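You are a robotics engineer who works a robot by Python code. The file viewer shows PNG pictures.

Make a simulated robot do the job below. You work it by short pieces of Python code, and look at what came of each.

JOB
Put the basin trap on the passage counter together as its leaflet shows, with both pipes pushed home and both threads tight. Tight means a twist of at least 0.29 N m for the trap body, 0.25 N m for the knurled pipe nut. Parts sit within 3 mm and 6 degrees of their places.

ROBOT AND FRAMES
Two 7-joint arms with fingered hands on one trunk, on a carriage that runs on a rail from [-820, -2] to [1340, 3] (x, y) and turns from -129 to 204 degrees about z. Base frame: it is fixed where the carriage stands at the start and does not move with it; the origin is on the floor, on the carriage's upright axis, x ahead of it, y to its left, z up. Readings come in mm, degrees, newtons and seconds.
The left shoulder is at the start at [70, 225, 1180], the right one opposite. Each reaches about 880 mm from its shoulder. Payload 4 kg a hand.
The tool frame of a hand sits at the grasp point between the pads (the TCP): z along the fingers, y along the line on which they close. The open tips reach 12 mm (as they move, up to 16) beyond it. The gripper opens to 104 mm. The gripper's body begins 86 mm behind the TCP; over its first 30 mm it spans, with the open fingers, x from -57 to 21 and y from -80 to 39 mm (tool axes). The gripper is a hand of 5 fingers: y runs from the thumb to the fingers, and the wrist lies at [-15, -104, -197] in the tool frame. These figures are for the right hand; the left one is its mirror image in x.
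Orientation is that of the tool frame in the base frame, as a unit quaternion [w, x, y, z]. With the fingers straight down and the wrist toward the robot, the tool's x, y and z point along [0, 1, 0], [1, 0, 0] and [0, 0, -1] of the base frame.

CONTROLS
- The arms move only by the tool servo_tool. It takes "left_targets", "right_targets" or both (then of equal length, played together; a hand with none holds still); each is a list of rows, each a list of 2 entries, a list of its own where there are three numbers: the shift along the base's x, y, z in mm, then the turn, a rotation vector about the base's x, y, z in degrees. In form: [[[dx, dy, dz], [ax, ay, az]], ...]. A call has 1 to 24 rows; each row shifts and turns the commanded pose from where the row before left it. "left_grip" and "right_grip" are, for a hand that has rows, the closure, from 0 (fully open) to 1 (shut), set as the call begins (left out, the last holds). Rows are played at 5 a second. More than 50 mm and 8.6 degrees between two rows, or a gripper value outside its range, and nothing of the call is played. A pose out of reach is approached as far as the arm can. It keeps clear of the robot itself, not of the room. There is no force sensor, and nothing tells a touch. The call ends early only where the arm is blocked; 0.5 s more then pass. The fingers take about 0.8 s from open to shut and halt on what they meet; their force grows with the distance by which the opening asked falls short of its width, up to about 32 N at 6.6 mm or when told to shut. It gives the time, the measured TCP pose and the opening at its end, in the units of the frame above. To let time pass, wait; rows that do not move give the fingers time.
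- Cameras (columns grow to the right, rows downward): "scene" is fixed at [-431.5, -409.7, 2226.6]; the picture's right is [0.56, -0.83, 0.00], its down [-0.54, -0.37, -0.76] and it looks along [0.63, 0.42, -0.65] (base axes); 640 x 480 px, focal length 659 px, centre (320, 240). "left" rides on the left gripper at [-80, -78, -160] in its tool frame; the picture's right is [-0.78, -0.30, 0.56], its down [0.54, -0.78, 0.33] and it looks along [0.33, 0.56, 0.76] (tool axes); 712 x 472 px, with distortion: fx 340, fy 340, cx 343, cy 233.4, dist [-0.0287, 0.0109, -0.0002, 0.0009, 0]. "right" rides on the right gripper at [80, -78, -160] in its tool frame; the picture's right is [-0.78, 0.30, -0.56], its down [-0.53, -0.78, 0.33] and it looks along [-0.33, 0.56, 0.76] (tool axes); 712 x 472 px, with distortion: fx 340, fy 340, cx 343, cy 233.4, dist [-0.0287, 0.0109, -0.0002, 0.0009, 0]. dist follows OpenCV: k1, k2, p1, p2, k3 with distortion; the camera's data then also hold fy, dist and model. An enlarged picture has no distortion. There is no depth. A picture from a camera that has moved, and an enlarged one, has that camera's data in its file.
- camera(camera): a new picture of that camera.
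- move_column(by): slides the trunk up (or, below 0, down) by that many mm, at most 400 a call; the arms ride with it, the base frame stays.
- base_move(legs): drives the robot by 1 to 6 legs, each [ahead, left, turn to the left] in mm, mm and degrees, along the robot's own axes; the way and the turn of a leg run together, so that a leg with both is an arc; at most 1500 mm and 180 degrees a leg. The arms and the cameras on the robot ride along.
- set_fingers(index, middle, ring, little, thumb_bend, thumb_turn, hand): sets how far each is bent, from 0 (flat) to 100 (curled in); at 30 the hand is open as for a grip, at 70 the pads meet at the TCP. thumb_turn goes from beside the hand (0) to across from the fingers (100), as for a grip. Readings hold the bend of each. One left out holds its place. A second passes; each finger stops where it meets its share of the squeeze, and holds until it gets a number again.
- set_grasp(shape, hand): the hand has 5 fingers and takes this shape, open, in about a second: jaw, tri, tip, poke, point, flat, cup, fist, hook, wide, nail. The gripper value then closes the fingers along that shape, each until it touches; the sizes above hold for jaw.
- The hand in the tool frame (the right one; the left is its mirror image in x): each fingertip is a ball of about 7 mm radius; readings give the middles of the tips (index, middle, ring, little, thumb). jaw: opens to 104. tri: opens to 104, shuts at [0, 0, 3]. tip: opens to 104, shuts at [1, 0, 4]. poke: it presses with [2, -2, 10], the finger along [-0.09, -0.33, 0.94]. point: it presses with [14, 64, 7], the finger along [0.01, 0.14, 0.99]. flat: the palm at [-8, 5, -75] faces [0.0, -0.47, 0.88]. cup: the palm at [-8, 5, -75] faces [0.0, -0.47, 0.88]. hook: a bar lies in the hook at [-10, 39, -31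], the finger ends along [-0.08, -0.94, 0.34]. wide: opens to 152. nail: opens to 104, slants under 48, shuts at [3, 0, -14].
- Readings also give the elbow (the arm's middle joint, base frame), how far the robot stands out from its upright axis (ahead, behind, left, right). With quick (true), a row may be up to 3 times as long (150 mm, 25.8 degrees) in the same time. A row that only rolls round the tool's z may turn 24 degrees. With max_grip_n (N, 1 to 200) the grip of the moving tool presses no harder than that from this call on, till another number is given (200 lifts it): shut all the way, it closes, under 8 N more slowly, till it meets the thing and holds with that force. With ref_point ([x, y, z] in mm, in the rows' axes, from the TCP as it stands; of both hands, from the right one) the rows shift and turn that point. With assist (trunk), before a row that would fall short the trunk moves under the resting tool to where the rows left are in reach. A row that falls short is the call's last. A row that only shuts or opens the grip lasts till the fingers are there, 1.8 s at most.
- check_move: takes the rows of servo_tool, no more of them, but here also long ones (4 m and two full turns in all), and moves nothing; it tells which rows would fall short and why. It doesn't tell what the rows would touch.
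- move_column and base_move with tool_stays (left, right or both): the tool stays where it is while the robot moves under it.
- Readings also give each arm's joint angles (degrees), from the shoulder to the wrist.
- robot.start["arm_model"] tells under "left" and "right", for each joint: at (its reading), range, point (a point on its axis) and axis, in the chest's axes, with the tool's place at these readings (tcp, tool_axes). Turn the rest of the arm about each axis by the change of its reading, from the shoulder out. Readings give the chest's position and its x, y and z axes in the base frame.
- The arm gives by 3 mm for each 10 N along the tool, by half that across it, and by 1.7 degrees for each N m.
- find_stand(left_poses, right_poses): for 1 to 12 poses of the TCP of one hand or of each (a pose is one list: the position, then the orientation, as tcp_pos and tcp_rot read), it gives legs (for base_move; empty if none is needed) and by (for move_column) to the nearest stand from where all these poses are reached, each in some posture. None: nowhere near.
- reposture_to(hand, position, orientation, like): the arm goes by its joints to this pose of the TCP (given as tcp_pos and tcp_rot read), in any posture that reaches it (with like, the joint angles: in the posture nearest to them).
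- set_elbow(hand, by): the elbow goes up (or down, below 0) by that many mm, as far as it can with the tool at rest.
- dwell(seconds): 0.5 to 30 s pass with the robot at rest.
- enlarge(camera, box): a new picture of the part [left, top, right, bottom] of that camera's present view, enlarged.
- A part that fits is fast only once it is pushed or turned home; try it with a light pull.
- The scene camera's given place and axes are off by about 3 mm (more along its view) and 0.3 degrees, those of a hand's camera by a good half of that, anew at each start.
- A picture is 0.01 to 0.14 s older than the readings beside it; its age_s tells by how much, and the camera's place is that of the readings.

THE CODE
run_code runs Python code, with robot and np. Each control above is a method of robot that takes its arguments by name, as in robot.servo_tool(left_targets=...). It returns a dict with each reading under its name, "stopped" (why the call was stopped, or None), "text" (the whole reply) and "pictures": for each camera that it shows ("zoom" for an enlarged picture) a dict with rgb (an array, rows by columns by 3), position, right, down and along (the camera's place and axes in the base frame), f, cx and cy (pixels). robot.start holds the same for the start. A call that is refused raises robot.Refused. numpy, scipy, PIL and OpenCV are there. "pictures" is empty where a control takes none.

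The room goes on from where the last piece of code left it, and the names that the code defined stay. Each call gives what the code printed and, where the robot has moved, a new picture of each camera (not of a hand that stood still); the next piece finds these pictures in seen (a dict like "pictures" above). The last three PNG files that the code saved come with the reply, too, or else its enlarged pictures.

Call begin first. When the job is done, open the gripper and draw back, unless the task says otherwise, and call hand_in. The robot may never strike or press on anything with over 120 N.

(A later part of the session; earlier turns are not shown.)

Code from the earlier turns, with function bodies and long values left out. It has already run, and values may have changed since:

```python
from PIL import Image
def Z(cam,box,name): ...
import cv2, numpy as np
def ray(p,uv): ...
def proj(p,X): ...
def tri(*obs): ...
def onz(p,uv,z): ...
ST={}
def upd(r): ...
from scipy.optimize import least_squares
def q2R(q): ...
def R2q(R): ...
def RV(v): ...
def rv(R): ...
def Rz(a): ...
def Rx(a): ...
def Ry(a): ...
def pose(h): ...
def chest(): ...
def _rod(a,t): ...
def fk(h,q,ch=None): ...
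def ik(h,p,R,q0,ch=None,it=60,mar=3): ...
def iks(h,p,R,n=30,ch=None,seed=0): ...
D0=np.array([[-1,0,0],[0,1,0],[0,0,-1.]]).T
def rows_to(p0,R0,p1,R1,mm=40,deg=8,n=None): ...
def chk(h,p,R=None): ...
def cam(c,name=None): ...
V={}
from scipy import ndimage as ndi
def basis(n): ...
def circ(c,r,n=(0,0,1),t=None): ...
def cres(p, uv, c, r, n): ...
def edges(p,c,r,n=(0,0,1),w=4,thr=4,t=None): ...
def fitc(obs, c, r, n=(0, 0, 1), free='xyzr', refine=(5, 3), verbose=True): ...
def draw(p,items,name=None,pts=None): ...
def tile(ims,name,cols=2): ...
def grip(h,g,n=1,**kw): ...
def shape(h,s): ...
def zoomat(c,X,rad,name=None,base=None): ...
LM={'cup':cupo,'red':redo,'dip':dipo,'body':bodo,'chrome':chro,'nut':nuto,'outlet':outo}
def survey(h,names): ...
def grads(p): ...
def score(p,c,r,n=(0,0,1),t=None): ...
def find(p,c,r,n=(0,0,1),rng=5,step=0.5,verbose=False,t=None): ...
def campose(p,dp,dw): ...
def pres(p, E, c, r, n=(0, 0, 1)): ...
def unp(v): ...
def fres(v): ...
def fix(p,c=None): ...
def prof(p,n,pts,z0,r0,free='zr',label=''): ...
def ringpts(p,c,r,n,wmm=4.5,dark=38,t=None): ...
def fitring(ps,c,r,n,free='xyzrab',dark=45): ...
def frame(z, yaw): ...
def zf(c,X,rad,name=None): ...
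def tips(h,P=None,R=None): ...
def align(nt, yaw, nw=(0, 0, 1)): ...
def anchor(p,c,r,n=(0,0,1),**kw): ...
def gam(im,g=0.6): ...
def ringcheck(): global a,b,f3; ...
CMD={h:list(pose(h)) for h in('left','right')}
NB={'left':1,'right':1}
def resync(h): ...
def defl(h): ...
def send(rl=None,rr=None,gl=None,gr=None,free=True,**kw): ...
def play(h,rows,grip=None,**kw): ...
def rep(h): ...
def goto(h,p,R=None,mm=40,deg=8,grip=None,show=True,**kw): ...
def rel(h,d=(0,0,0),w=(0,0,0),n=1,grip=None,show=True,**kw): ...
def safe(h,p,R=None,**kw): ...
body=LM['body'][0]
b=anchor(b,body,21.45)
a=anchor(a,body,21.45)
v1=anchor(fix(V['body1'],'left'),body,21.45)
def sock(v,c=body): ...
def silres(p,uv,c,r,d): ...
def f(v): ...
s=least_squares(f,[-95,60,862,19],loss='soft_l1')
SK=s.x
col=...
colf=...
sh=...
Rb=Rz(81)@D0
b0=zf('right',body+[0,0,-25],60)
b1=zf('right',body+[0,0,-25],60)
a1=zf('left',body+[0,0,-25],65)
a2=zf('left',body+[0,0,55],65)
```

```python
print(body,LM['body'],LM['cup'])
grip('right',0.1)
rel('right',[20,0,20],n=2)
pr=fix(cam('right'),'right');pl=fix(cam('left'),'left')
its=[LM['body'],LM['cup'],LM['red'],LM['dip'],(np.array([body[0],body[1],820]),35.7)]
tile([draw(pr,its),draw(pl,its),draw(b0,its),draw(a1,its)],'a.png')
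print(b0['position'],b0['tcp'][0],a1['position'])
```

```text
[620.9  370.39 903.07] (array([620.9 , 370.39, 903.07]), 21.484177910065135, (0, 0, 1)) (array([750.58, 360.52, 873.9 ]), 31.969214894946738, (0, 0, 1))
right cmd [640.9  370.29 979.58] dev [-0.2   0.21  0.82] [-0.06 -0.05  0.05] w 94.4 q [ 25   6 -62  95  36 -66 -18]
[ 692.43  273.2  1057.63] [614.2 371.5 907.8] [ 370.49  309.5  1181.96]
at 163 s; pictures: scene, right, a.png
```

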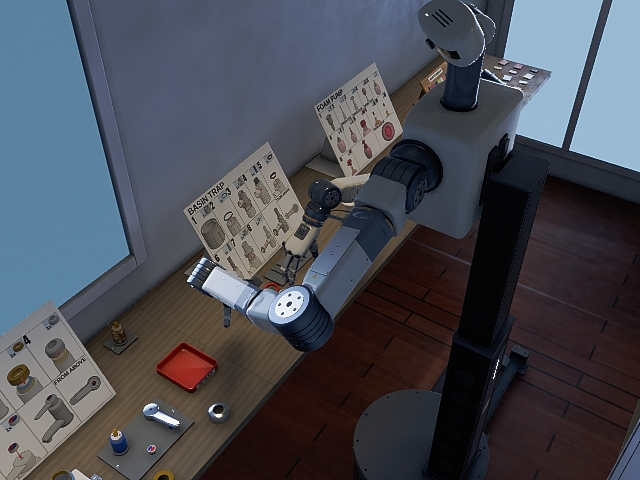

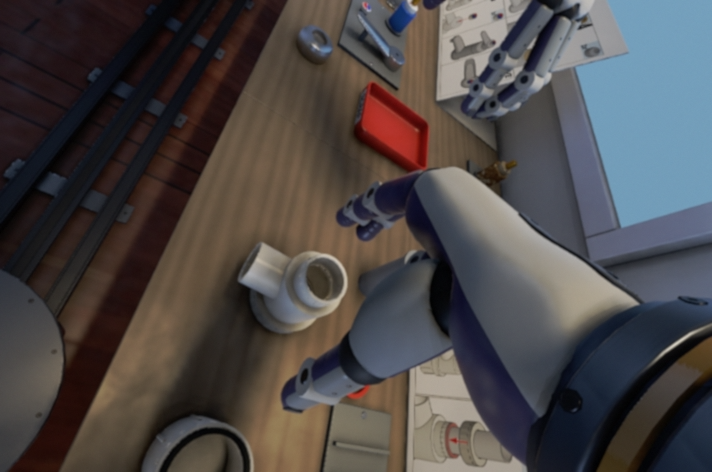

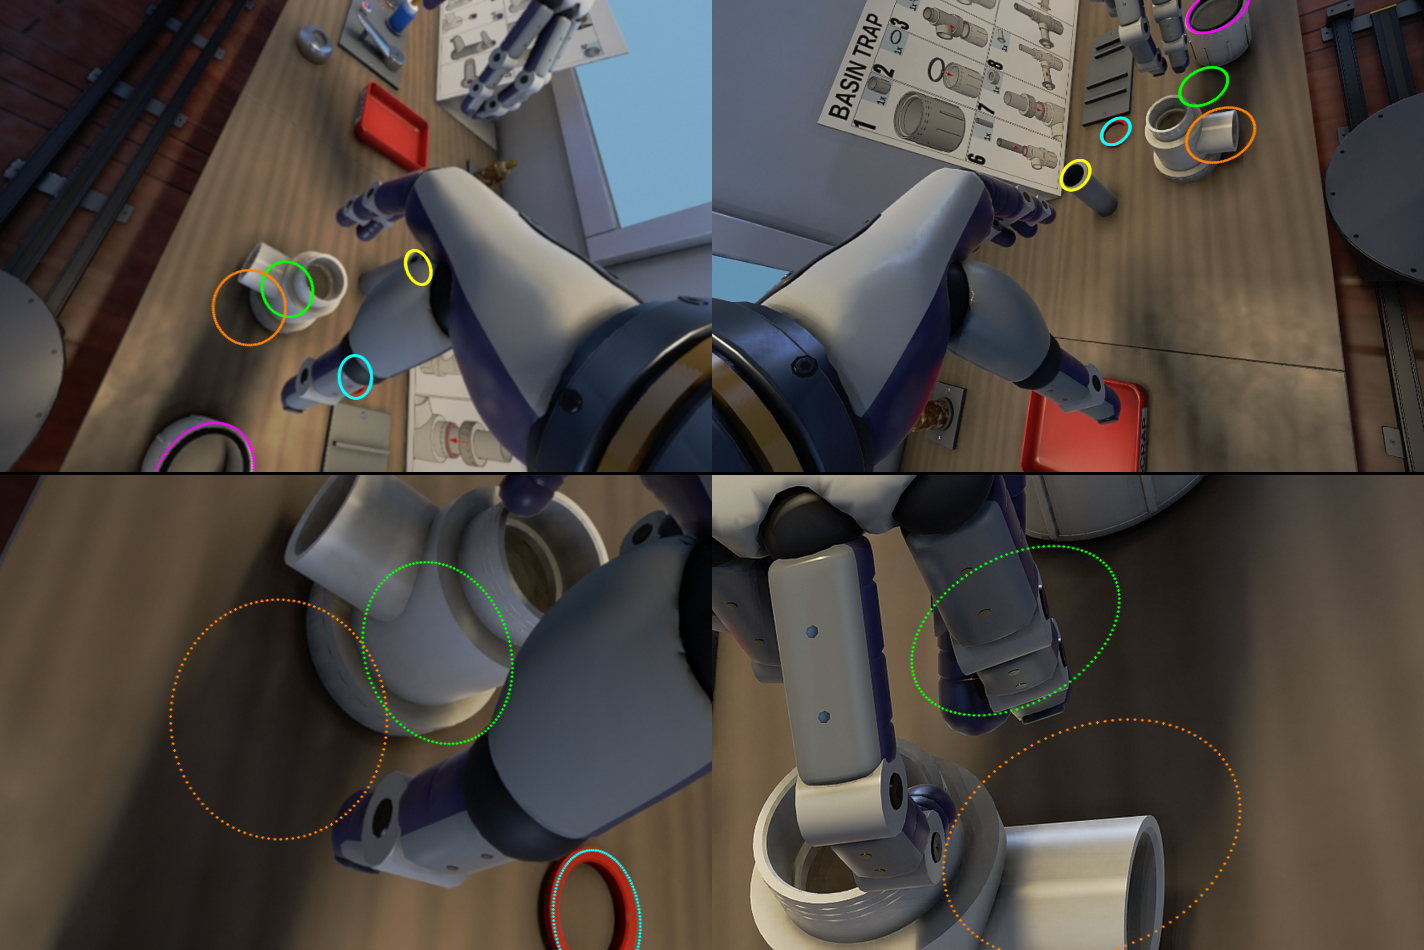

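```python
def guarded(h,p,R=None,step=5,tol=3.0,deg=4,show=True):
    p0,R0=CMD[h];R=R0 if R is None else R
    for row in rows_to(p0,R0,p,R,step,deg):
        play(h,[row],free=False);d,w=defl(h)
        if np.linalg.norm(d)>tol or np.linalg.norm(w)>1.0:
            print('CONTACT',h,CMD[h][0],d,w);return False
    if show: rep(h)
    return True
c=onz(pr,(323,279),903.07);print(c)
b=zf('right',c+[0,-10,-25],60);a=zf('left',c+[0,-10,-25],65)
cb=find(b,c,21.45,rng=7,verbose=True)[0];ca=find(a,c,21.45,rng=7,verbose=True)[0]
body=(cb+ca)/2
tile([draw(b,[(cb,21.45),sock(SK,cb),(cb+[0,0,-83],35.7)]),draw(a,[(ca,21.45),sock(SK,ca),(ca+[0,0,-83],35.7)])],'a.png')
```

```text
[602.35 397.79 903.07]
found [600.68 400.57 903.07] 96 0.25
found [600.58 404.07 903.07] 113 0.24
at 163 s; pictures: a.png
```

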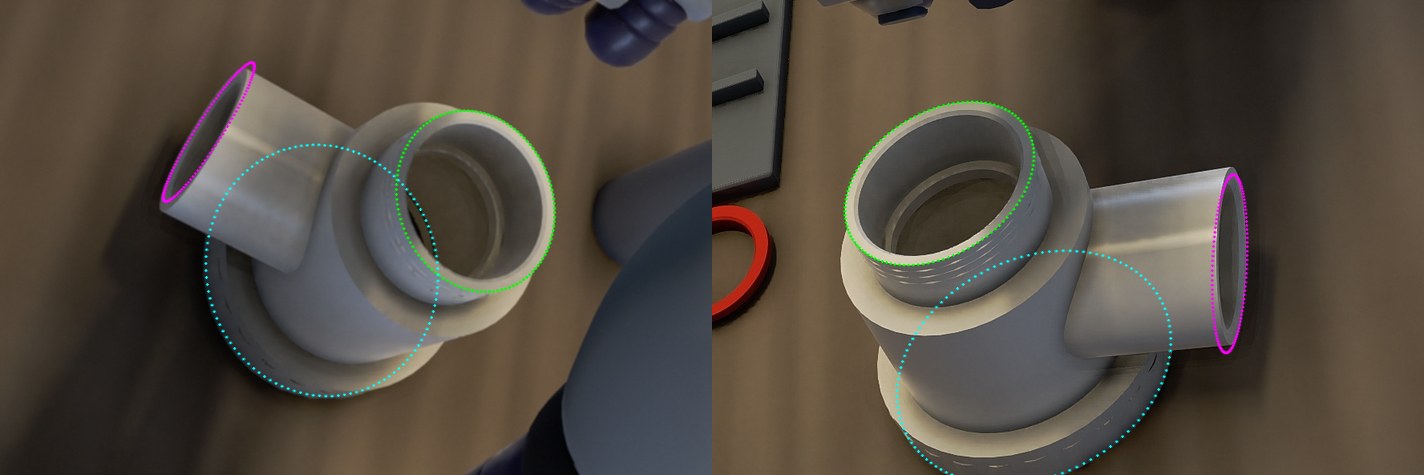

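```python
Rb=Rz(83)@D0
grip('right',0.15)
safe('right',[body[0],body[1],930],Rb,mm=15)
b=zf('right',body+[0,-10,-25],60);a=zf('left',body+[0,-10,-25],65)
cb,E,q=find(b,body,21.45,rng=6,verbose=True);ca=find(a,body,21.45,rng=6,verbose=True)[0]
tile([draw(b,[(cb,21.45)]),draw(a,[(ca,21.45)])],'a.png')
if len(E)>45 and np.linalg.norm(cb-body)<3:
    body=(cb+body)/2
    if guarded('right',[body[0],body[1],879],Rb):
        b0=zf('right',body+[0,0,-25],60,'b.png');print(ST['right_fingertips'])
```

```text
right cmd [600.69 402.16 930.1 ] dev [ 0.31 -0.96  0.6 ] [-0.14  0.01 -0.05] w 87.9 q [ 28  -2 -63  76  40 -57 -27]
found [600.35 399.97 903.07] 117 0.3
found [600.9  404.02 903.07] 78 0.24
right cmd [600.49 401.14 879.  ] dev [ 1.21 -0.34  1.3 ] [-0.09 -0.08 -0.06] w 87.9 q [ 31  -2 -72  66  46 -46 -28]
[[8.8, 51.1, 3.4], [-8.4, 50.9, 3.9], [-24.4, -6.8, -54.9], [-35.2, -7.7, -62.1], [0.4, -51.4, 3.2]]
at 172 s; pictures: scene, right, a.png, b.png
```

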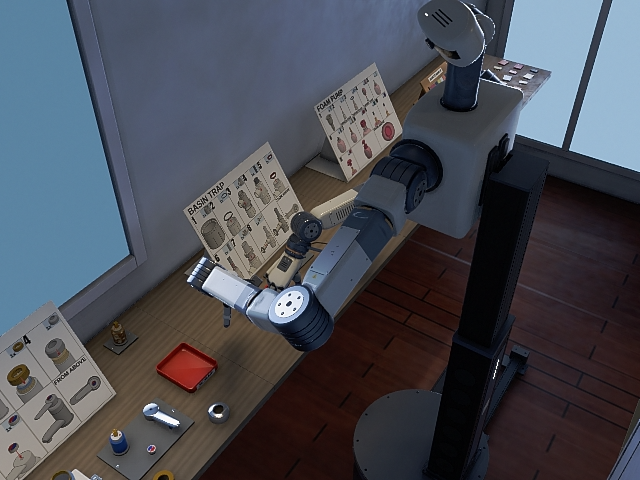

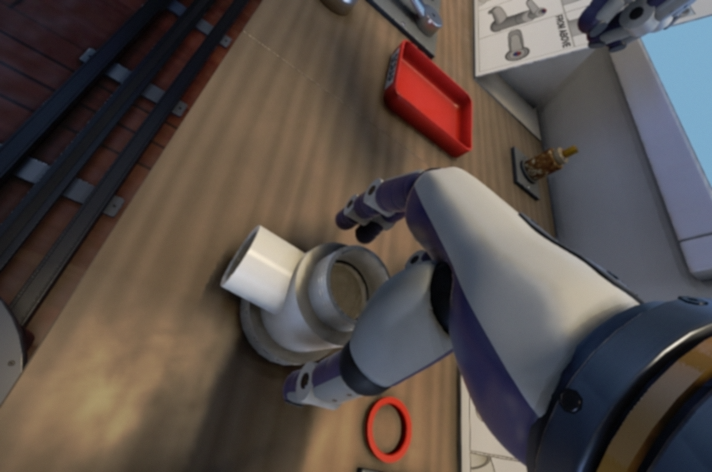

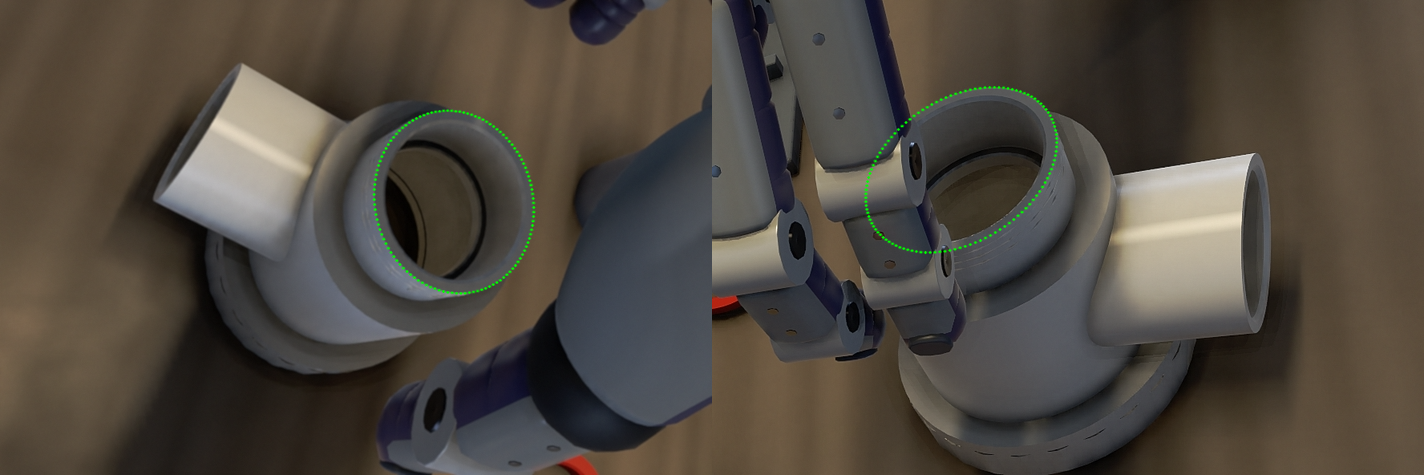

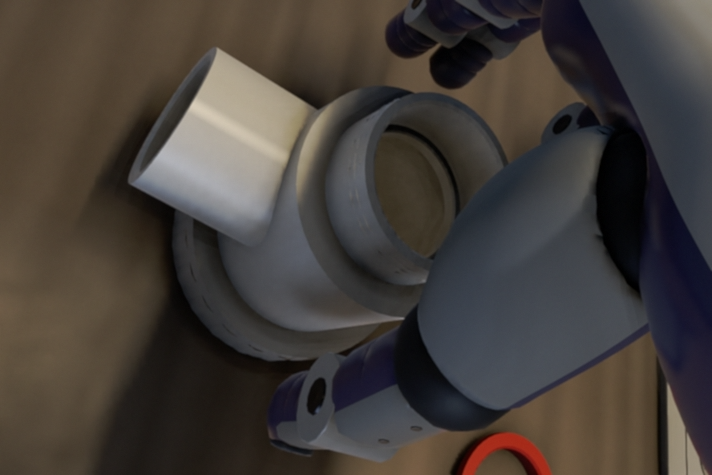

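```python
grip('right',0.36)
grip('right',1,max_grip_n=15);rep('right');print(ST['right_fingertips'])
rel('right',[0,0,15],n=3)
rel('right',[0,0,65],n=4)
print(ST['right_fingertips'])
P,R=pose('right')
b=zf('right',P+[0,-10,-10],65);a=zf('left',P+[0,-10,-10],70)
top=P+[0,0,24]
its=[(top,21.45),(top+[0,0,-17.3],28.8),(top+[0,0,-67],35.7),(top+[0,0,-83],35.7)]
tile([draw(b,its)]+([draw(a,its)] if a else []),'a.png')
```

```text
right cmd [600.49 401.14 879.  ] dev [ 1.71 -0.54  0.4 ] [-0.09 -0.08 -0.06] w 50.1 q [ 31  -2 -72  66  46 -46 -28]
[[8.8, 31.5, 4.2], [-7.4, 32.1, 4.3], [-25.2, -6.2, -60.0], [-36.1, -8.6, -66.3], [-0.1, -33.1, 3.1]]
right cmd [600.58 401.09 893.89] dev [ 0.62 -0.39 -0.79] [-0.07  0.08 -0.05] w 49.7 q [ 32  -1 -71  69  45 -48 -26]
right cmd [600.77 401.12 959.08] dev [1.33 0.18 1.32] [-0.06  0.07 -0.11] w 49.7 q [ 35   2 -70  81  44 -56 -18]
[[8.8, 31.5, 4.2], [-9.0, 32.9, 3.2], [-25.3, -5.6, -64.5], [-37.8, -6.0, -69.3], [-0.1, -33.1, 3.1]]
at 177 s; pictures: scene, right, a.png
```

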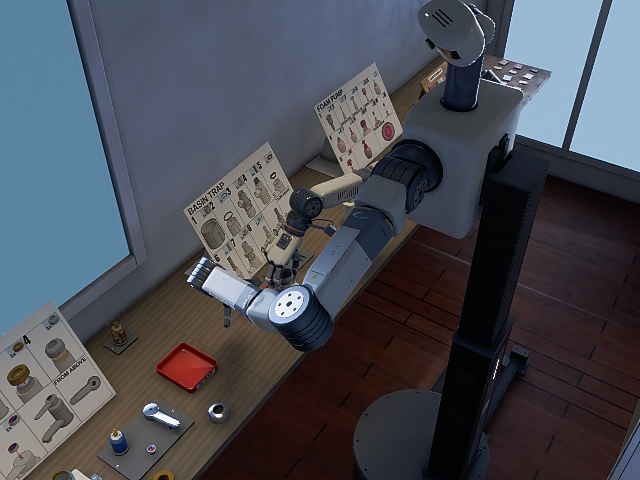

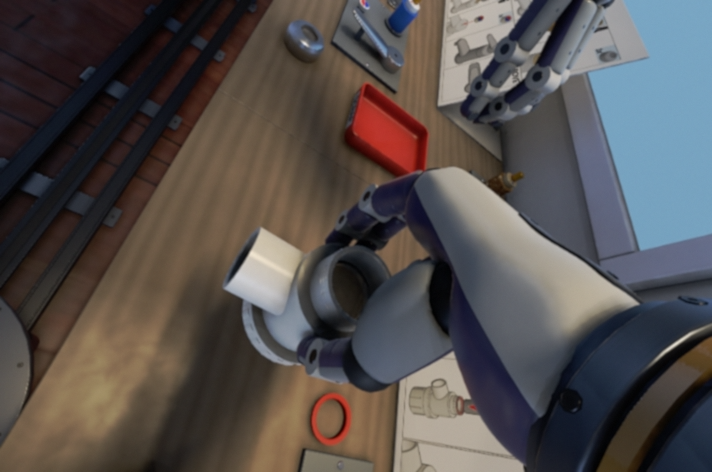

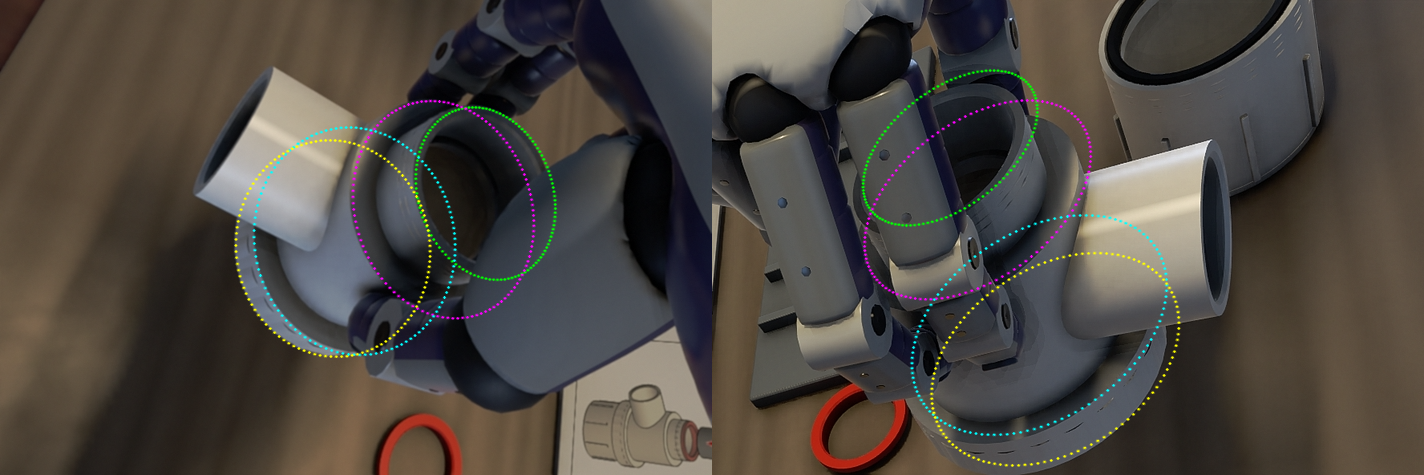

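```python
def side(th,az=0,h='left'):
    # thumb-up hand, pointing along azimuth az, pitched down by th
    c,s=np.cos(np.radians(th)),np.sin(np.radians(th));z=np.array([c,0,-s]);y=np.array([0,1.,0])*(1 if h=='left' else -1)
    return Rz(az)@np.array([np.cross(y,z),y,z]).T
safe('right',[700,380,985],Rz(95)@D0,mm=25,deg=5)
safe('right',[749,362.5,965],Rz(110)@D0,mm=20,deg=5)
shape('left','tri')
print(rv(side(25)@CMD['left'][1].T))
safe('left',[520,370,960],side(30),mm=30,deg=6)
safe('left',[590,362,890],side(22),mm=15,deg=4)
```

```text
right cmd [700.05 379.97 984.98] dev [ 0.35 -0.17 -0.18] [ 0.07  0.07 -0.05] w 49.2 q [ 36  18 -70  97  58 -61 -31]
right cmd [749.04 362.57 965.05] dev [0.26 0.53 0.35] [ 0.    0.   -0.04] w 48.8 q [ 37  24 -71  97  70 -63 -52]
[-33.59 -58.87  53.08]
left cmd [520.13 369.53 959.8 ] dev [ 0.27 -0.93 -0.4 ] [-0.24 -0.17 -0.05] w 102.2 q [-22  48 -12  91 135 -36 -39]
left cmd [590.43 361.43 889.45] dev [ 1.27 -1.73 -1.65] [ 0.14 -0.18 -0.21] w 102.2 q [-15  32 -16  74 135 -44 -49]
at 186 s; pictures: scene, right, left
```

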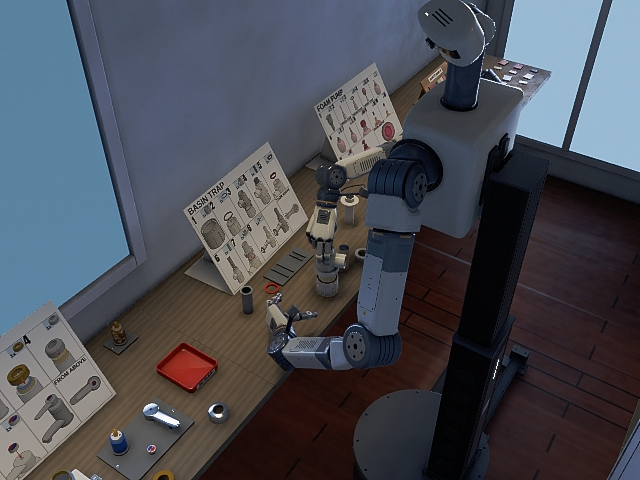

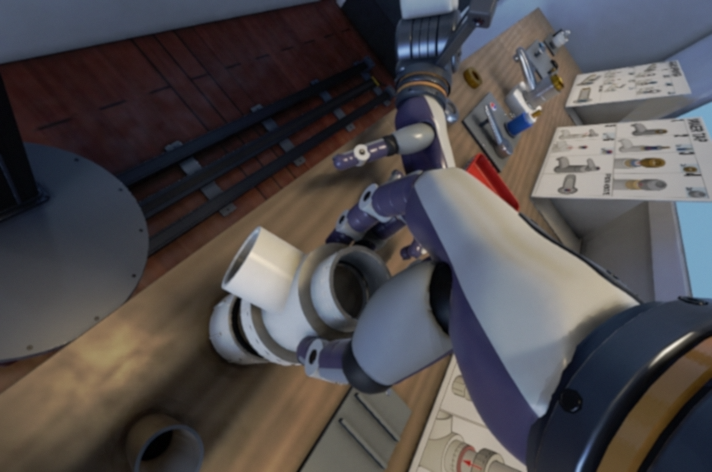

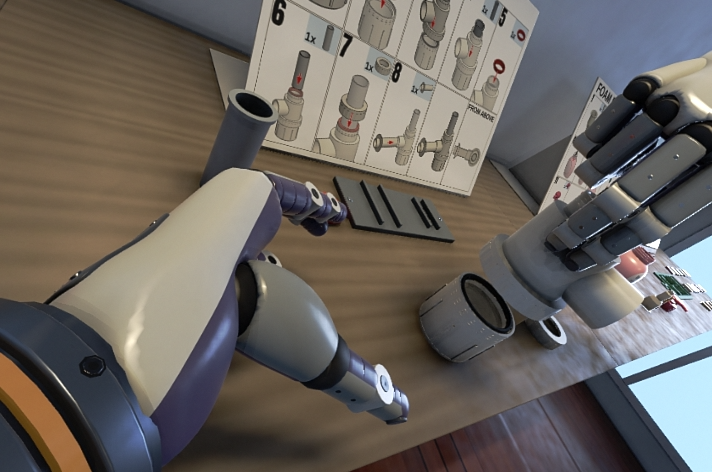

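```python
def upr(p,X,half,size=700,up=(0,0,1)):
    # virtual camera at the same place, looking at X, world up at the top
    X=np.array(X,float);al=X-p['position'];d=np.linalg.norm(al);al/=d
    rt=np.cross(al,up);rt/=np.linalg.norm(rt);dn=np.cross(al,rt);f=size/2*d/half
    q={'position':p['position'].copy(),'right':rt,'down':dn,'along':al,'f':f,'cx':size/2,'cy':size/2,'fixed':True,'cam':p.get('cam')}
    u,v=np.meshgrid(np.arange(size)+.5,np.arange(size)+.5)
    D=((u-size/2)/f)[...,None]*rt+((v-size/2)/f)[...,None]*dn+al
    uv=proj(p,p['position']+D.reshape(-1,3)*100).reshape(size,size,2).astype(np.float32)-.5
    q['rgb']=cv2.remap(p['rgb'],uv[...,0],uv[...,1],cv2.INTER_CUBIC);return q
def look(c,X,half,size=700,g=0.75):
    z=zf(c,X,half*1.05)
    if z is None: return None
    q=upr(z,X,half,size);q['rgb']=gam(q['rgb'],g);return q
X=np.array([749,362,912.])
a=look('left',X,80);b=look('right',X,80)
tile([a,b],'a.png')
```

```text
at 186 s; pictures: a.png
```

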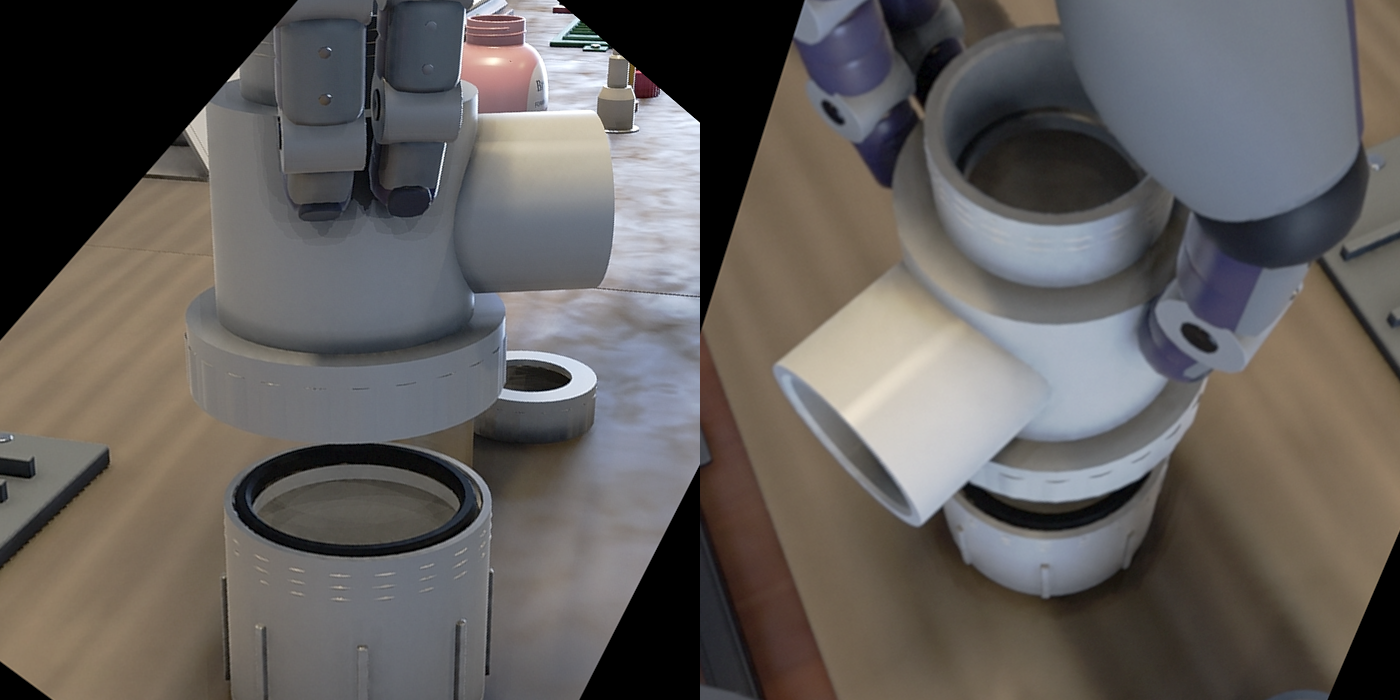

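```python
def snap(p,uv,nrm,w=3):
    gx,gy=grads(p);s=np.arange(-w,w+.01,.25);out=[]
    for u,n in zip(np.array(uv,float),nrm):
        P=u+np.outer(s,n);g=np.linalg.norm(np.stack([ndi.map_coordinates(gx[...,k],[P[:,1]-.5,P[:,0]-.5],order=1)*n[0]+ndi.map_coordinates(gy[...,k],[P[:,1]-.5,P[:,0]-.5],order=1)*n[1] for k in range(3)],1),axis=1)
        i=g.argmax();out.append(P[i] if 0<i<len(s)-1 else u)
    return np.array(out)
def sres(p,uv,c,r,n):
    out=[]
    for u in uv:
        o,e=ray(p,u);m=np.cross(e,n);m/=np.linalg.norm(m);out.append((abs((o-c)@m)-r)*p['f']/np.linalg.norm(c-o))
    return np.array(out)
def fitaxis(obs,c,n=(0,0,1),free='xyzab',snapit=True,prior=None,verbose=True):
    # obs: (pic,'c',along,r,pts) circle at c+along*n ; (pic,'s',along,r,pts) silhouette of a cylinder
    A,B,n0=basis(n);x0=dict(x=c[0],y=c[1],z=c[2],a=0.,b=0.)
    def un(v):
        d=dict(x0);d.update(zip(free,v));nn=n0+A*d['a']/50+B*d['b']/50;return np.array([d['x'],d['y'],d['z']]),nn/np.linalg.norm(nn)
    def one(o,C,N,pts=None):
        p,k,h,r,u=o;u=np.array(u if pts is None else pts,float);return cres(p,u,C+N*h,r,N) if k=='c' else sres(p,u,C+N*h,r,N)
    v0=np.array([x0[k] for k in free],float);v=v0
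    def f(v):
        r=np.concatenate([one(o,*un(v)) for o in obs])
        if prior: r=np.r_[r,[(v[i]-v0[i])/prior[k] for i,k in enumerate(free) if k in prior]]
        return r
    v=least_squares(f,v,loss='soft_l1').x
    if snapit:
        no=[]
        for o in obs:
            u=np.array(o[4],float);r0=one(o,*un(v));g=np.c_[one(o,*un(v),u+[.3,0])-r0,one(o,*un(v),u+[0,.3])-r0];g/=np.linalg.norm(g,axis=1)[:,None]+1e-9
            no.append(o[:4]+(snap(o[0],u,g),))
        obs=no;v=least_squares(f,v,loss='soft_l1').x
    C,N=un(v)
    if verbose: print('axis',C,np.round(N,4),[np.round(np.abs(one(o,C,N)).mean(),1).item() for o in obs])
    return C,N
ca,E,q=find(a,[749,362.5,873.9],32,rng=5,verbose=True)
oa=[(a,'c',-83,35.8,[(192,402),(250,430),(350,442),(440,430),(503,397)]),(a,'c',-67,35.8,[(190,330),(250,355),(350,366),(440,355),(503,330)]),(a,'s',-40,28.8,[(210,110),(213,220),(217,305),(477,95),(473,308)]),(a,'s',-75,35.8,[(188,350),(190,385),(506,340),(505,380)])]
ob=[(b,'c',0,21.45,[(924,120),(960,185),(1040,222),(1100,222),(960,60),(1020,28)]),(b,'c',-17.3,28.8,[(893,190),(930,285),(1030,322),(1110,316)]),(b,'c',-83,35.8,[(1000,493),(1060,503),(1150,470),(1198,410)])]
ob=[o[:4]+([(u-700,v) for u,v in o[4]],) for o in ob]
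Ca,Na=fitaxis(oa,[749,362,989]);Cb,Nb=fitaxis(ob,[749,362,989]);C,N=fitaxis(oa+ob,[749,362,989])
cb,_=fitaxis([(b,'c',0,32,[(262,492),(300,530),(350,540),(420,525),(462,480)]),(b,'c',-54,32,[(270,560),(310,590),(370,595),(420,575)])],ca,free='xy')
for c_,n_ in((Ca,Na),(Cb,Nb),(C,N)): print('bottom',c_-83*n_)
def bodym(C,N): return [(C,21.45,N),(C-17.3*N,28.8,N),(C-67*N,35.8,N),(C-83*N,35.8,N)]
tile([draw(a,bodym(C,N)+[(ca,32)]),draw(b,bodym(C,N)+[(cb,32),(cb-[0,0,54],32)])],'a.png')
```

```text
found [751.4 358.3 873.9] 62 1.22
axis [751.17 364.4  987.19] [0.05 0.03 1.  ] [1.0, 1.1, 2.0, 0.7]
axis [746.87 363.93 989.34] [-0.02  0.01  1.  ] [2.5, 2.7, 0.7]
axis [746.67 363.92 988.87] [-0.02  0.02  1.  ] [1.9, 3.3, 2.3, 0.7, 2.8, 2.4, 1.4]
axis [750.63 362.41 873.9 ] [0. 0. 1.] [1.8, 1.3]
bottom [746.86 361.73 904.34]
bottom [748.25 362.7  906.36]
bottom [747.93 362.06 905.91]
at 186 s; pictures: a.png
```

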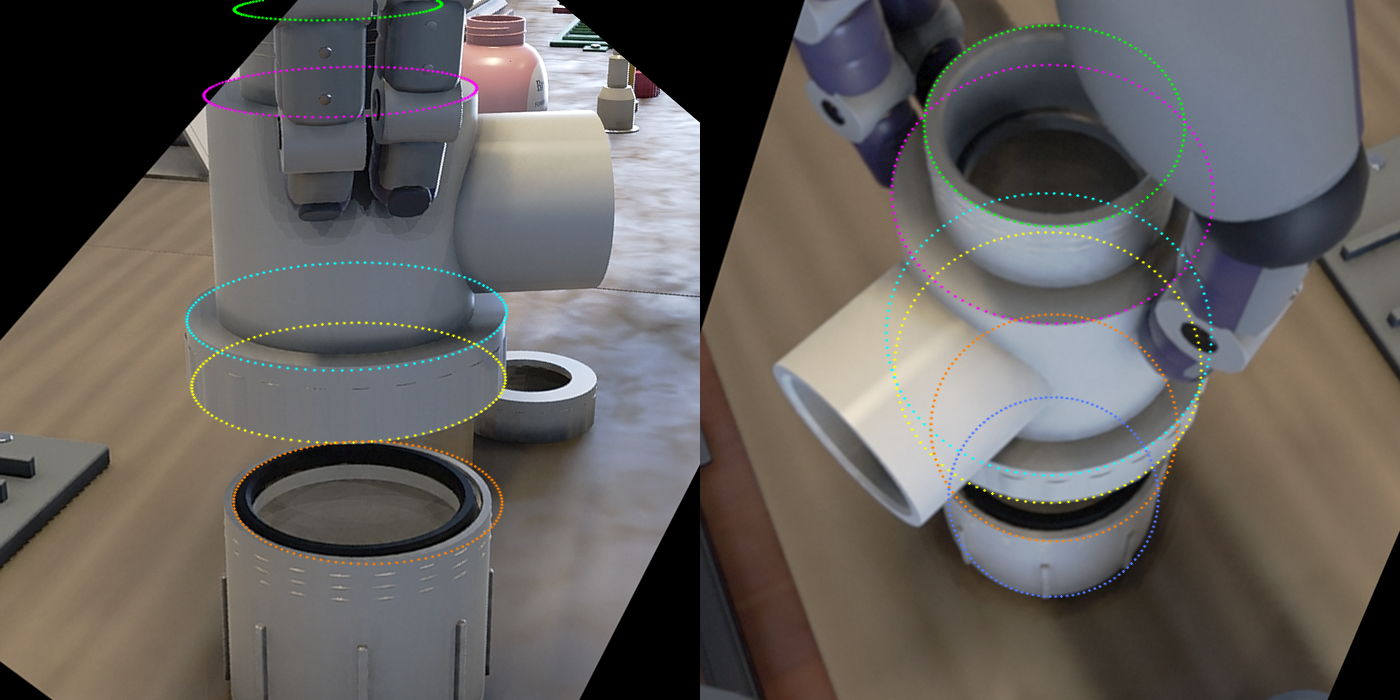

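```python
ca,_=fitaxis([(a,'s',0,32,[(224,510),(226,550),(232,690),(491,510),(490,550),(483,690)]),(a,'c',0,32,[(358,565),(280,553),(440,550)])],ca,free='xy')
P,R=pose('right');BT=R.T@(Cb-P);BN=R.T@((Nb+N)/2);print(BT,BN)
Rn=align(BN,110)
bot=BT-83*BN
cupn=np.array([750.4,362.0,873.9])
goto('right',cupn+[0,0,8]-Rn@bot,Rn,mm=6,deg=1)
X=cupn+[0,0,20]
a=look('left',X,60);b=look('right',X+[0,0,15],75)
P,R=pose('right')
tile([draw(a,bodym(P+R@BT,R@BN)[2:]),draw(b,bodym(P+R@BT,R@BN))],'a.png')
```

```text
axis [751.48 360.73 873.9 ] [0. 0. 1.] [0.5, 0.2]
[ -1.45   1.85 -23.64] [-0.02  0.01 -1.  ]
right cmd [752.25 361.6  941.21] dev [-0.05 -0.8  -0.11] [-0.19 -0.09 -0.04] w 48.8 q [ 34  24 -72  94  69 -60 -55]
at 187 s; pictures: scene, right, a.png
```

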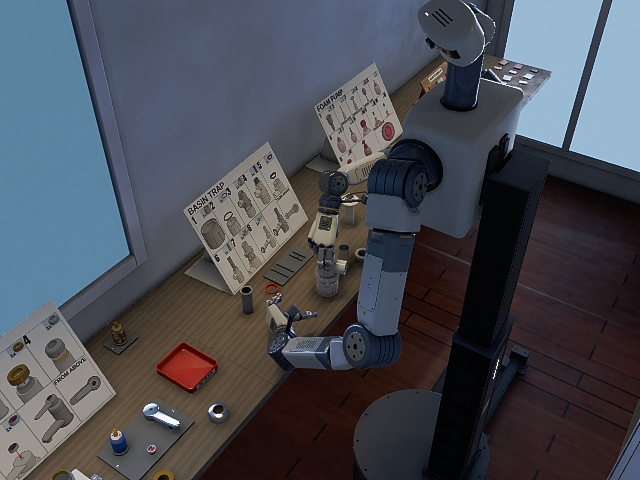

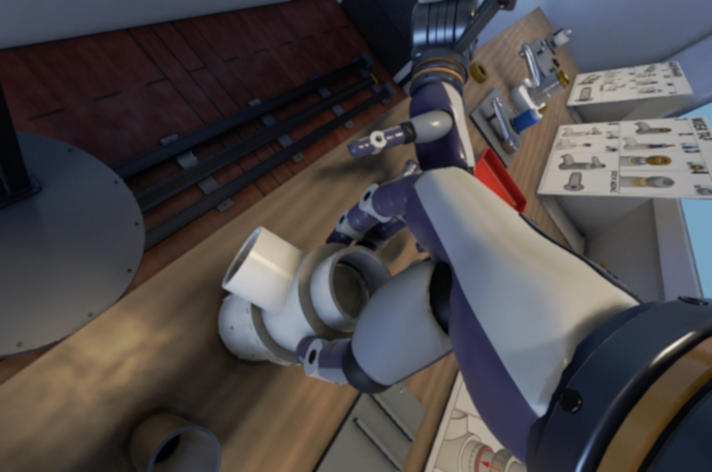

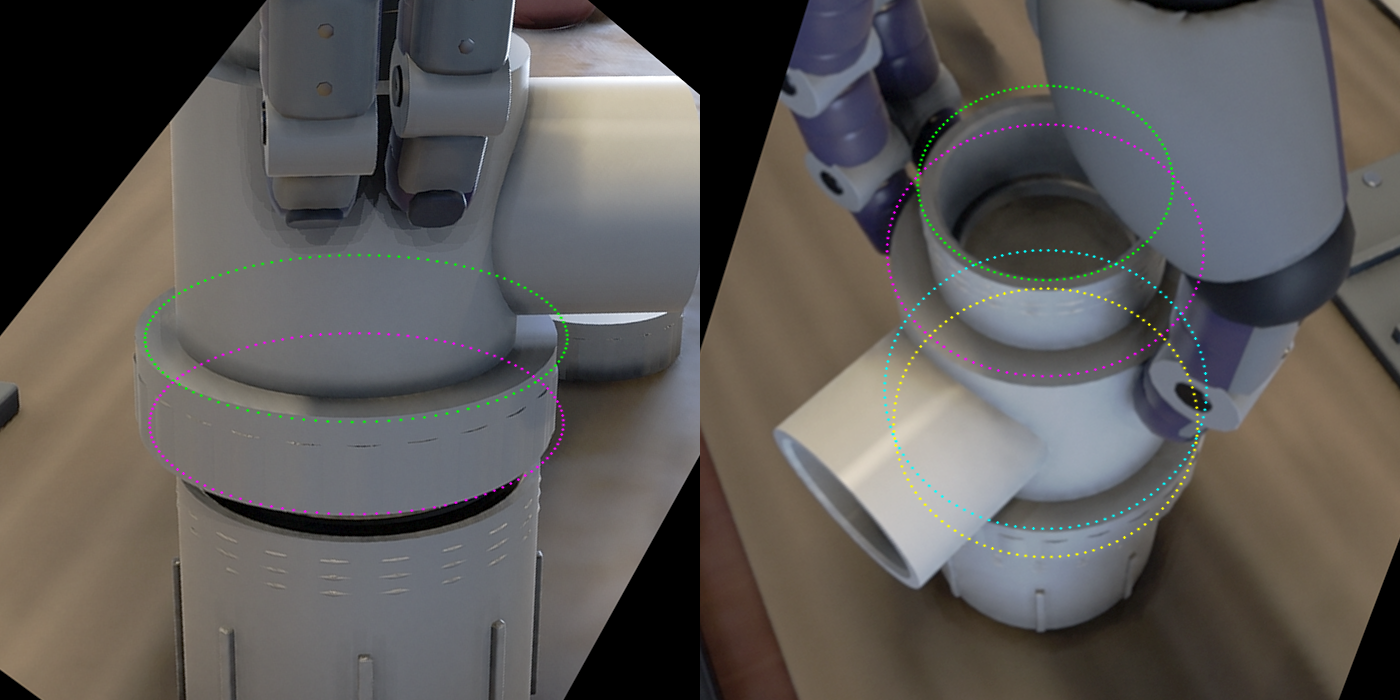

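```python
def cam(c,name=None):
    r=upd(robot.camera(camera=c));p=r['pictures'][c]
    if name: Image.fromarray(p['rgb']).save(name)
    return p
def joint(objs,snapit=True,csd=1.2):
    # objs: list of dict(c,n,sd=(sxy,sz,stilt_deg),obs=[...]); every picture gets its own small shift
    pics=[]
    for o in objs:
        for ob in o['obs']:
            if not any(ob[0] is p for p in pics): pics.append(ob[0])
    idx=lambda p:[i for i,q in enumerate(pics) if q is p][0]
    def un(v,k):
        o=objs[k];A,B,n0=basis(o['n']);w=v[5*k:5*k+5];nn=n0+np.radians(w[3])*A+np.radians(w[4])*B
        return np.array(o['c'])+w[:3],nn/np.linalg.norm(nn)
    K=5*len(objs)
    def one(v,k,ob,pts=None):
        p,kd,h,r,u=ob;C,N=un(v,k);C=C-v[K+3*idx(p):K+3*idx(p)+3];u=np.array(u if pts is None else pts,float)
        return cres(p,u,C+N*h,r,N) if kd=='c' else sres(p,u,C+N*h,r,N)
    def f(v):
        r=[one(v,k,ob) for k,o in enumerate(objs) for ob in o['obs']]
        for k,o in enumerate(objs):
            s=o['sd'];r.append(v[5*k:5*k+5]/np.array([s[0],s[0],s[1],s[2],s[2]]))
        r.append(v[K:]/csd);return np.concatenate(r)
    v=np.zeros(K+3*len(pics));s=least_squares(f,v,loss='soft_l1');v=s.x
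    if snapit:
        for k,o in enumerate(objs):
            no=[]
            for ob in o['obs']:
                u=np.array(ob[4],float);r0=one(v,k,ob);g=np.c_[one(v,k,ob,u+[.3,0])-r0,one(v,k,ob,u+[0,.3])-r0];g/=np.linalg.norm(g,axis=1)[:,None]+1e-9
                no.append(ob[:4]+(snap(ob[0],u,g),))
            o['obs']=no
        s=least_squares(f,v,loss='soft_l1');v=s.x
    out=[]
    for k,o in enumerate(objs):
        C,N=un(v,k);out.append((C,N));print('obj',k,C,'tilt',np.degrees(N[:2]) if N[2]>.9 else np.round(N,4).tolist(),[np.round(np.abs(one(v,k,ob)).mean(),1).item() for ob in o['obs']])
    print('shifts',v[K:].reshape(-1,3).tolist() and np.round(v[K:],1));return out
sh=lambda pts:[(u-700,v) for u,v in pts]
bo=dict(c=cupn+[0,0,8],n=(0,0,1),sd=(5,3,2),obs=[(a,'c',0,35.8,[(150,455),(220,495),(345,515),(470,495),(545,450)]),(a,'s',8,35.8,[(136,360),(139,410),(558,360),(555,410)]),(a,'s',40,28.8,[(173,120),(175,220),(178,320),(516,330)]),
   (b,'c',83,21.45,sh([(918,190),(960,262),(1040,288),(1100,282),(960,118),(1010,97)])),(b,'c',65.7,28.8,sh([(889,260),(930,345),(1040,385),(1110,373)])),(b,'c',0,35.8,sh([(990,548),(1050,560),(1130,537),(1180,490)]))])
cu=dict(c=cupn,n=(0,0,1),sd=(3,0.3,0.1),obs=[(a,'s',0,32,[(177,490),(179,540),(541,490),(539,540),(185,690),(533,690)]),(a,'c',0,32,[(220,510),(290,533),(360,539),(440,531),(500,510)]),(b,'c',-54,32,sh([(970,600),(1010,625),(1070,627),(1115,605)])),(b,'s',-30,32,sh([(1159,535),(1154,555)]))])
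(B0,BNw),(C0,_)=joint([bo,cu]);print(B0-C0)
```

```text
obj 0 [750.16 362.48 880.24] tilt [ 0.36 -0.75] [1.2, 1.7, 0.8, 0.5, 1.2, 0.7]
obj 1 [750.92 360.34 873.98] tilt [ 0.01 -0.08] [0.4, 1.7, 1.1, 1.4]
shifts [ 0.4 -0.2 -1.3 -0.4  0.4 -0.1]
[-0.76  2.15  6.26]
at 187 s; pictures: none, as the robot has not moved
```

```python
def turn_about(h,X,w):
    p,R=CMD[h];Q=RV(w);return np.array(X)+Q@(p-np.array(X)),Q@R
w=np.degrees(np.cross(BNw,[0,0,1]))*0.6
p,R=turn_about('right',B0,w)
goto('right',p+[0.76,-2.15,-3],R)
a0=look('left',X,60)
for k in range(9):
    rel('right',[0,0,-1.5],free=False)
    d,w=defl('right')
    if d[2]>2.5: break
a=look('left',X,60);b=look('right',X+[0,0,15],75)
tile([a0,a,b],'a.png')
```

```text
right cmd [752.66 360.   938.12] dev [-0.86  0.5  -0.72] [ 0.22  0.11 -0.04] w 48.8 q [ 34  24 -72  94  69 -60 -55]
right cmd [752.66 360.   936.62] dev [-0.46 -0.7  -0.92] [ 0.34 -0.12  0.12] w 48.8 q [ 34  24 -72  94  69 -59 -56]
right cmd [752.66 360.   935.12] dev [-1.56 -0.1  -0.72] [ 0.34 -0.12  0.12] w 48.8 q [ 34  24 -72  93  69 -59 -56]
right cmd [752.66 360.   933.62] dev [-1.46 -0.2   0.08] [ 0.34 -0.12  0.12] w 48.8 q [ 34  24 -72  93  69 -59 -56]
right cmd [752.66 360.   932.12] dev [-0.56  0.2   1.18] [ 0.34 -0.12  0.12] w 48.8 q [ 34  24 -72  93  69 -59 -56]
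right cmd [752.66 360.   930.62] dev [-0.46 -0.5  -0.22] [ 0.16  0.02 -0.04] w 48.8 q [ 34  24 -72  93  69 -59 -56]
right cmd [752.66 360.   929.12] dev [ 0.24  0.6  -0.82] [0.45 0.23 0.06] w 48.8 q [ 34  23 -72  92  69 -59 -57]
right cmd [752.66 360.   927.62] dev [-0.06  0.6   0.28] [0.45 0.23 0.06] w 48.8 q [ 34  23 -72  92  69 -59 -57]
right cmd [752.66 360.   926.12] dev [-1.16  0.3   3.18] [0.45 0.23 0.06] w 48.8 q [ 34  23 -72  92  69 -59 -57]
at 191 s; pictures: scene, right, a.png
```

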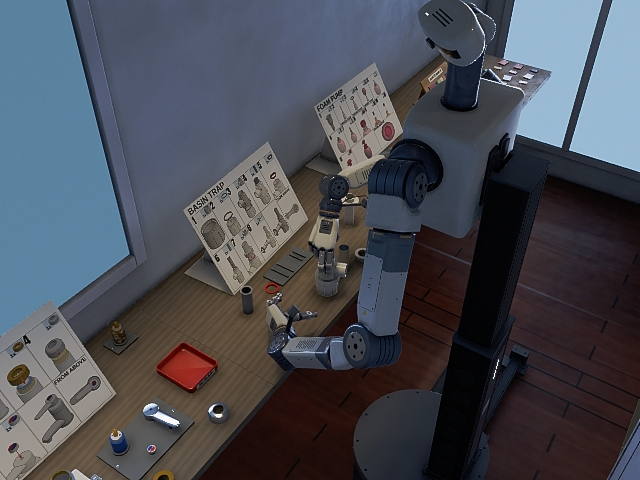

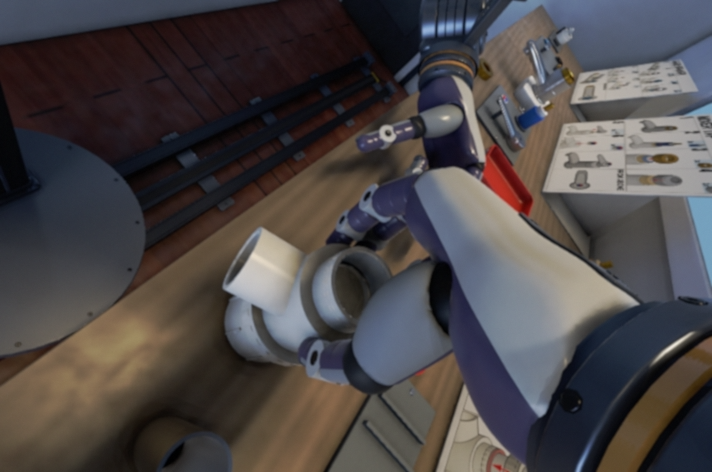

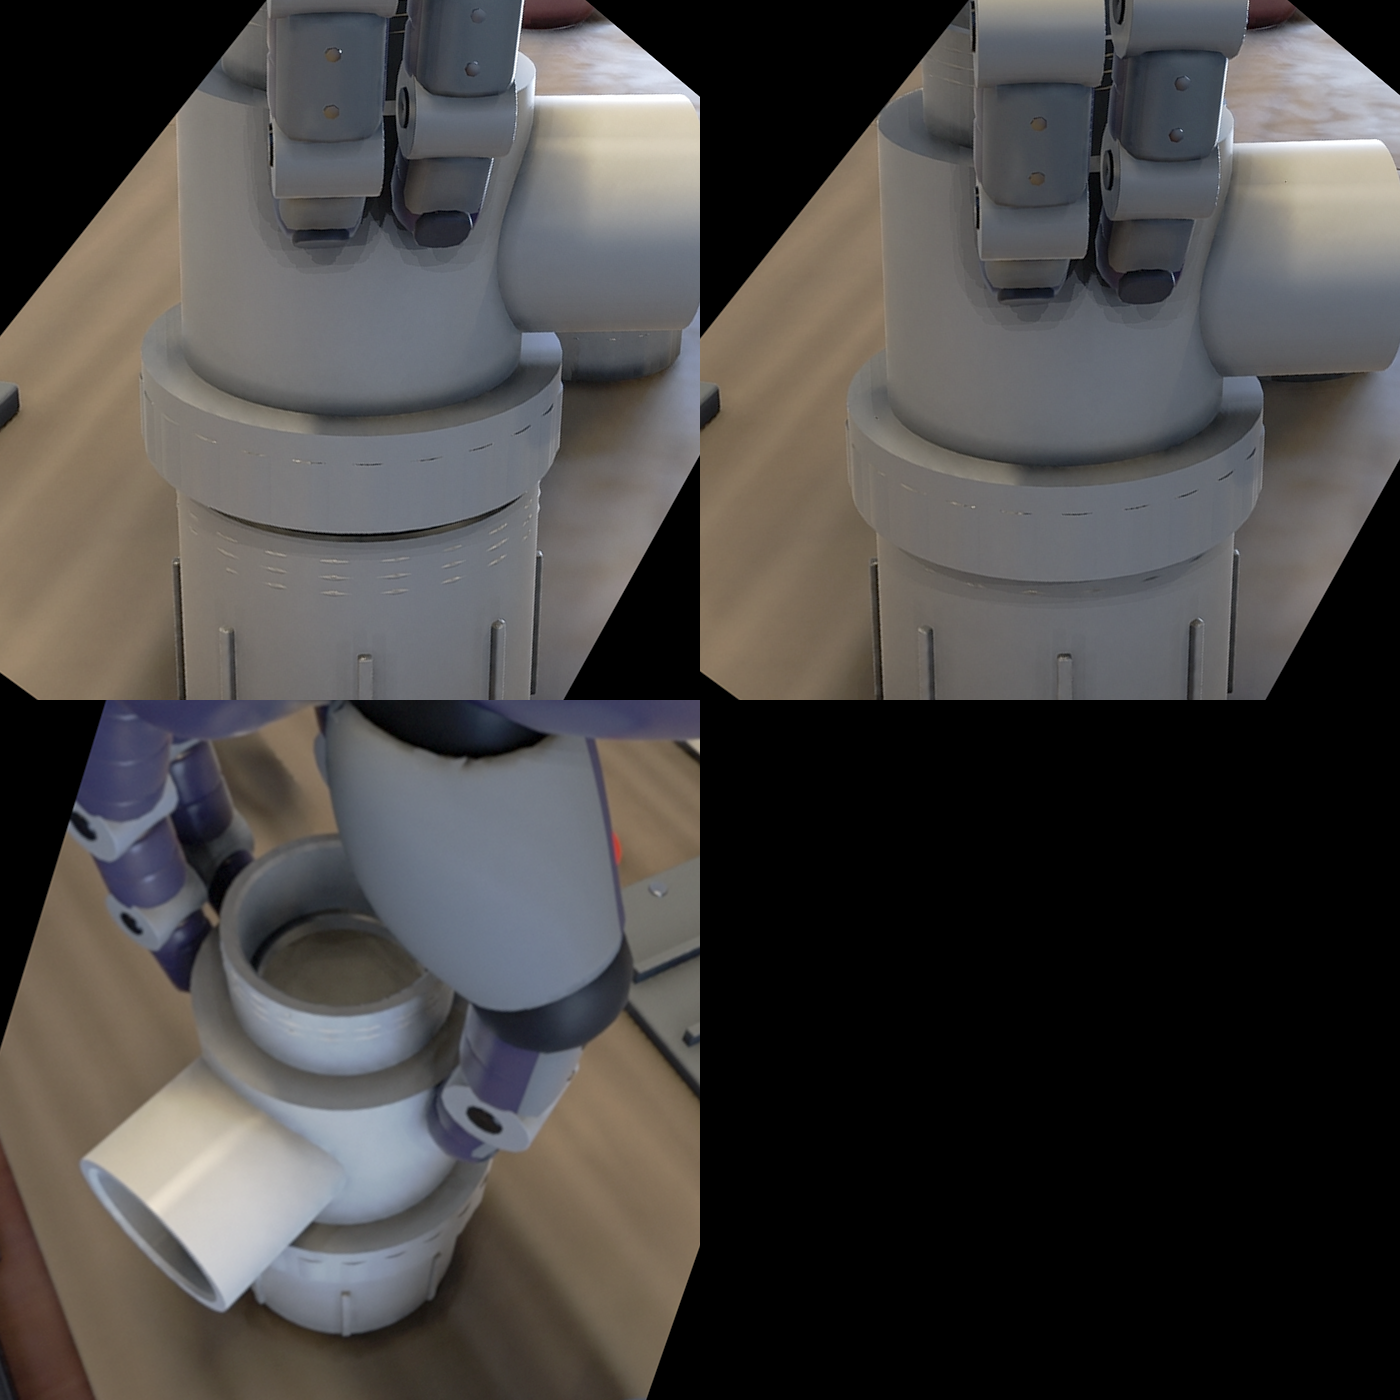

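```python
def twist(h,AX,ang,dz=0,step=6,**kw):
    n=max(1,int(np.ceil(abs(ang)/step)));p,R=CMD[h];rows=[];AX=np.array([AX[0],AX[1],0.])
    for i in range(n):
        q=AX+Rz(ang/n)@(p-AX)+[0,0,dz/n];rows.append([(q-p).tolist(),[0,0,ang/n]]);p=q
    t=robot.check_move(**{h+'_targets':rows[:24]})['text']
    if 'fall short' in t: raise RuntimeError(t.split('\n')[0])
    play(h,rows,free=False,**kw);rep(h)
def yaw(h):
    y=CMD[h][1][:,1];return np.degrees(np.arctan2(y[1],y[0]))-90
AX=CMD['right'][0]+CMD['right'][1]@bot;print(AX)
Xs=np.array([751,360.5,865.])
ims=[look('left',Xs,60,500)]
for k in range(3):
    twist('right',AX,-15,step=5);ims.append(look('left',Xs,60,500))
tile(ims,'a.png');print(yaw('right'))
```

```text
[751.02 359.83 866.79]
right cmd [752.65 359.57 926.12] dev [-1.35  0.63  2.98] [-0.07 -0.08  0.12] w 48.8 q [ 29  25 -70  97  58 -54 -39]
right cmd [752.52 359.16 926.12] dev [-1.22  0.94  2.98] [-0.07 -0.2   0.19] w 48.8 q [ 23  26 -66 102  43 -52 -21]
right cmd [752.3  358.79 926.12] dev [-1.2   1.11  2.98] [-0.11 -0.07 -0.05] w 48.8 q [ 15  24 -61 105  26 -54  -4]
64.99016313007229
at 194 s; pictures: scene, right, a.png
```

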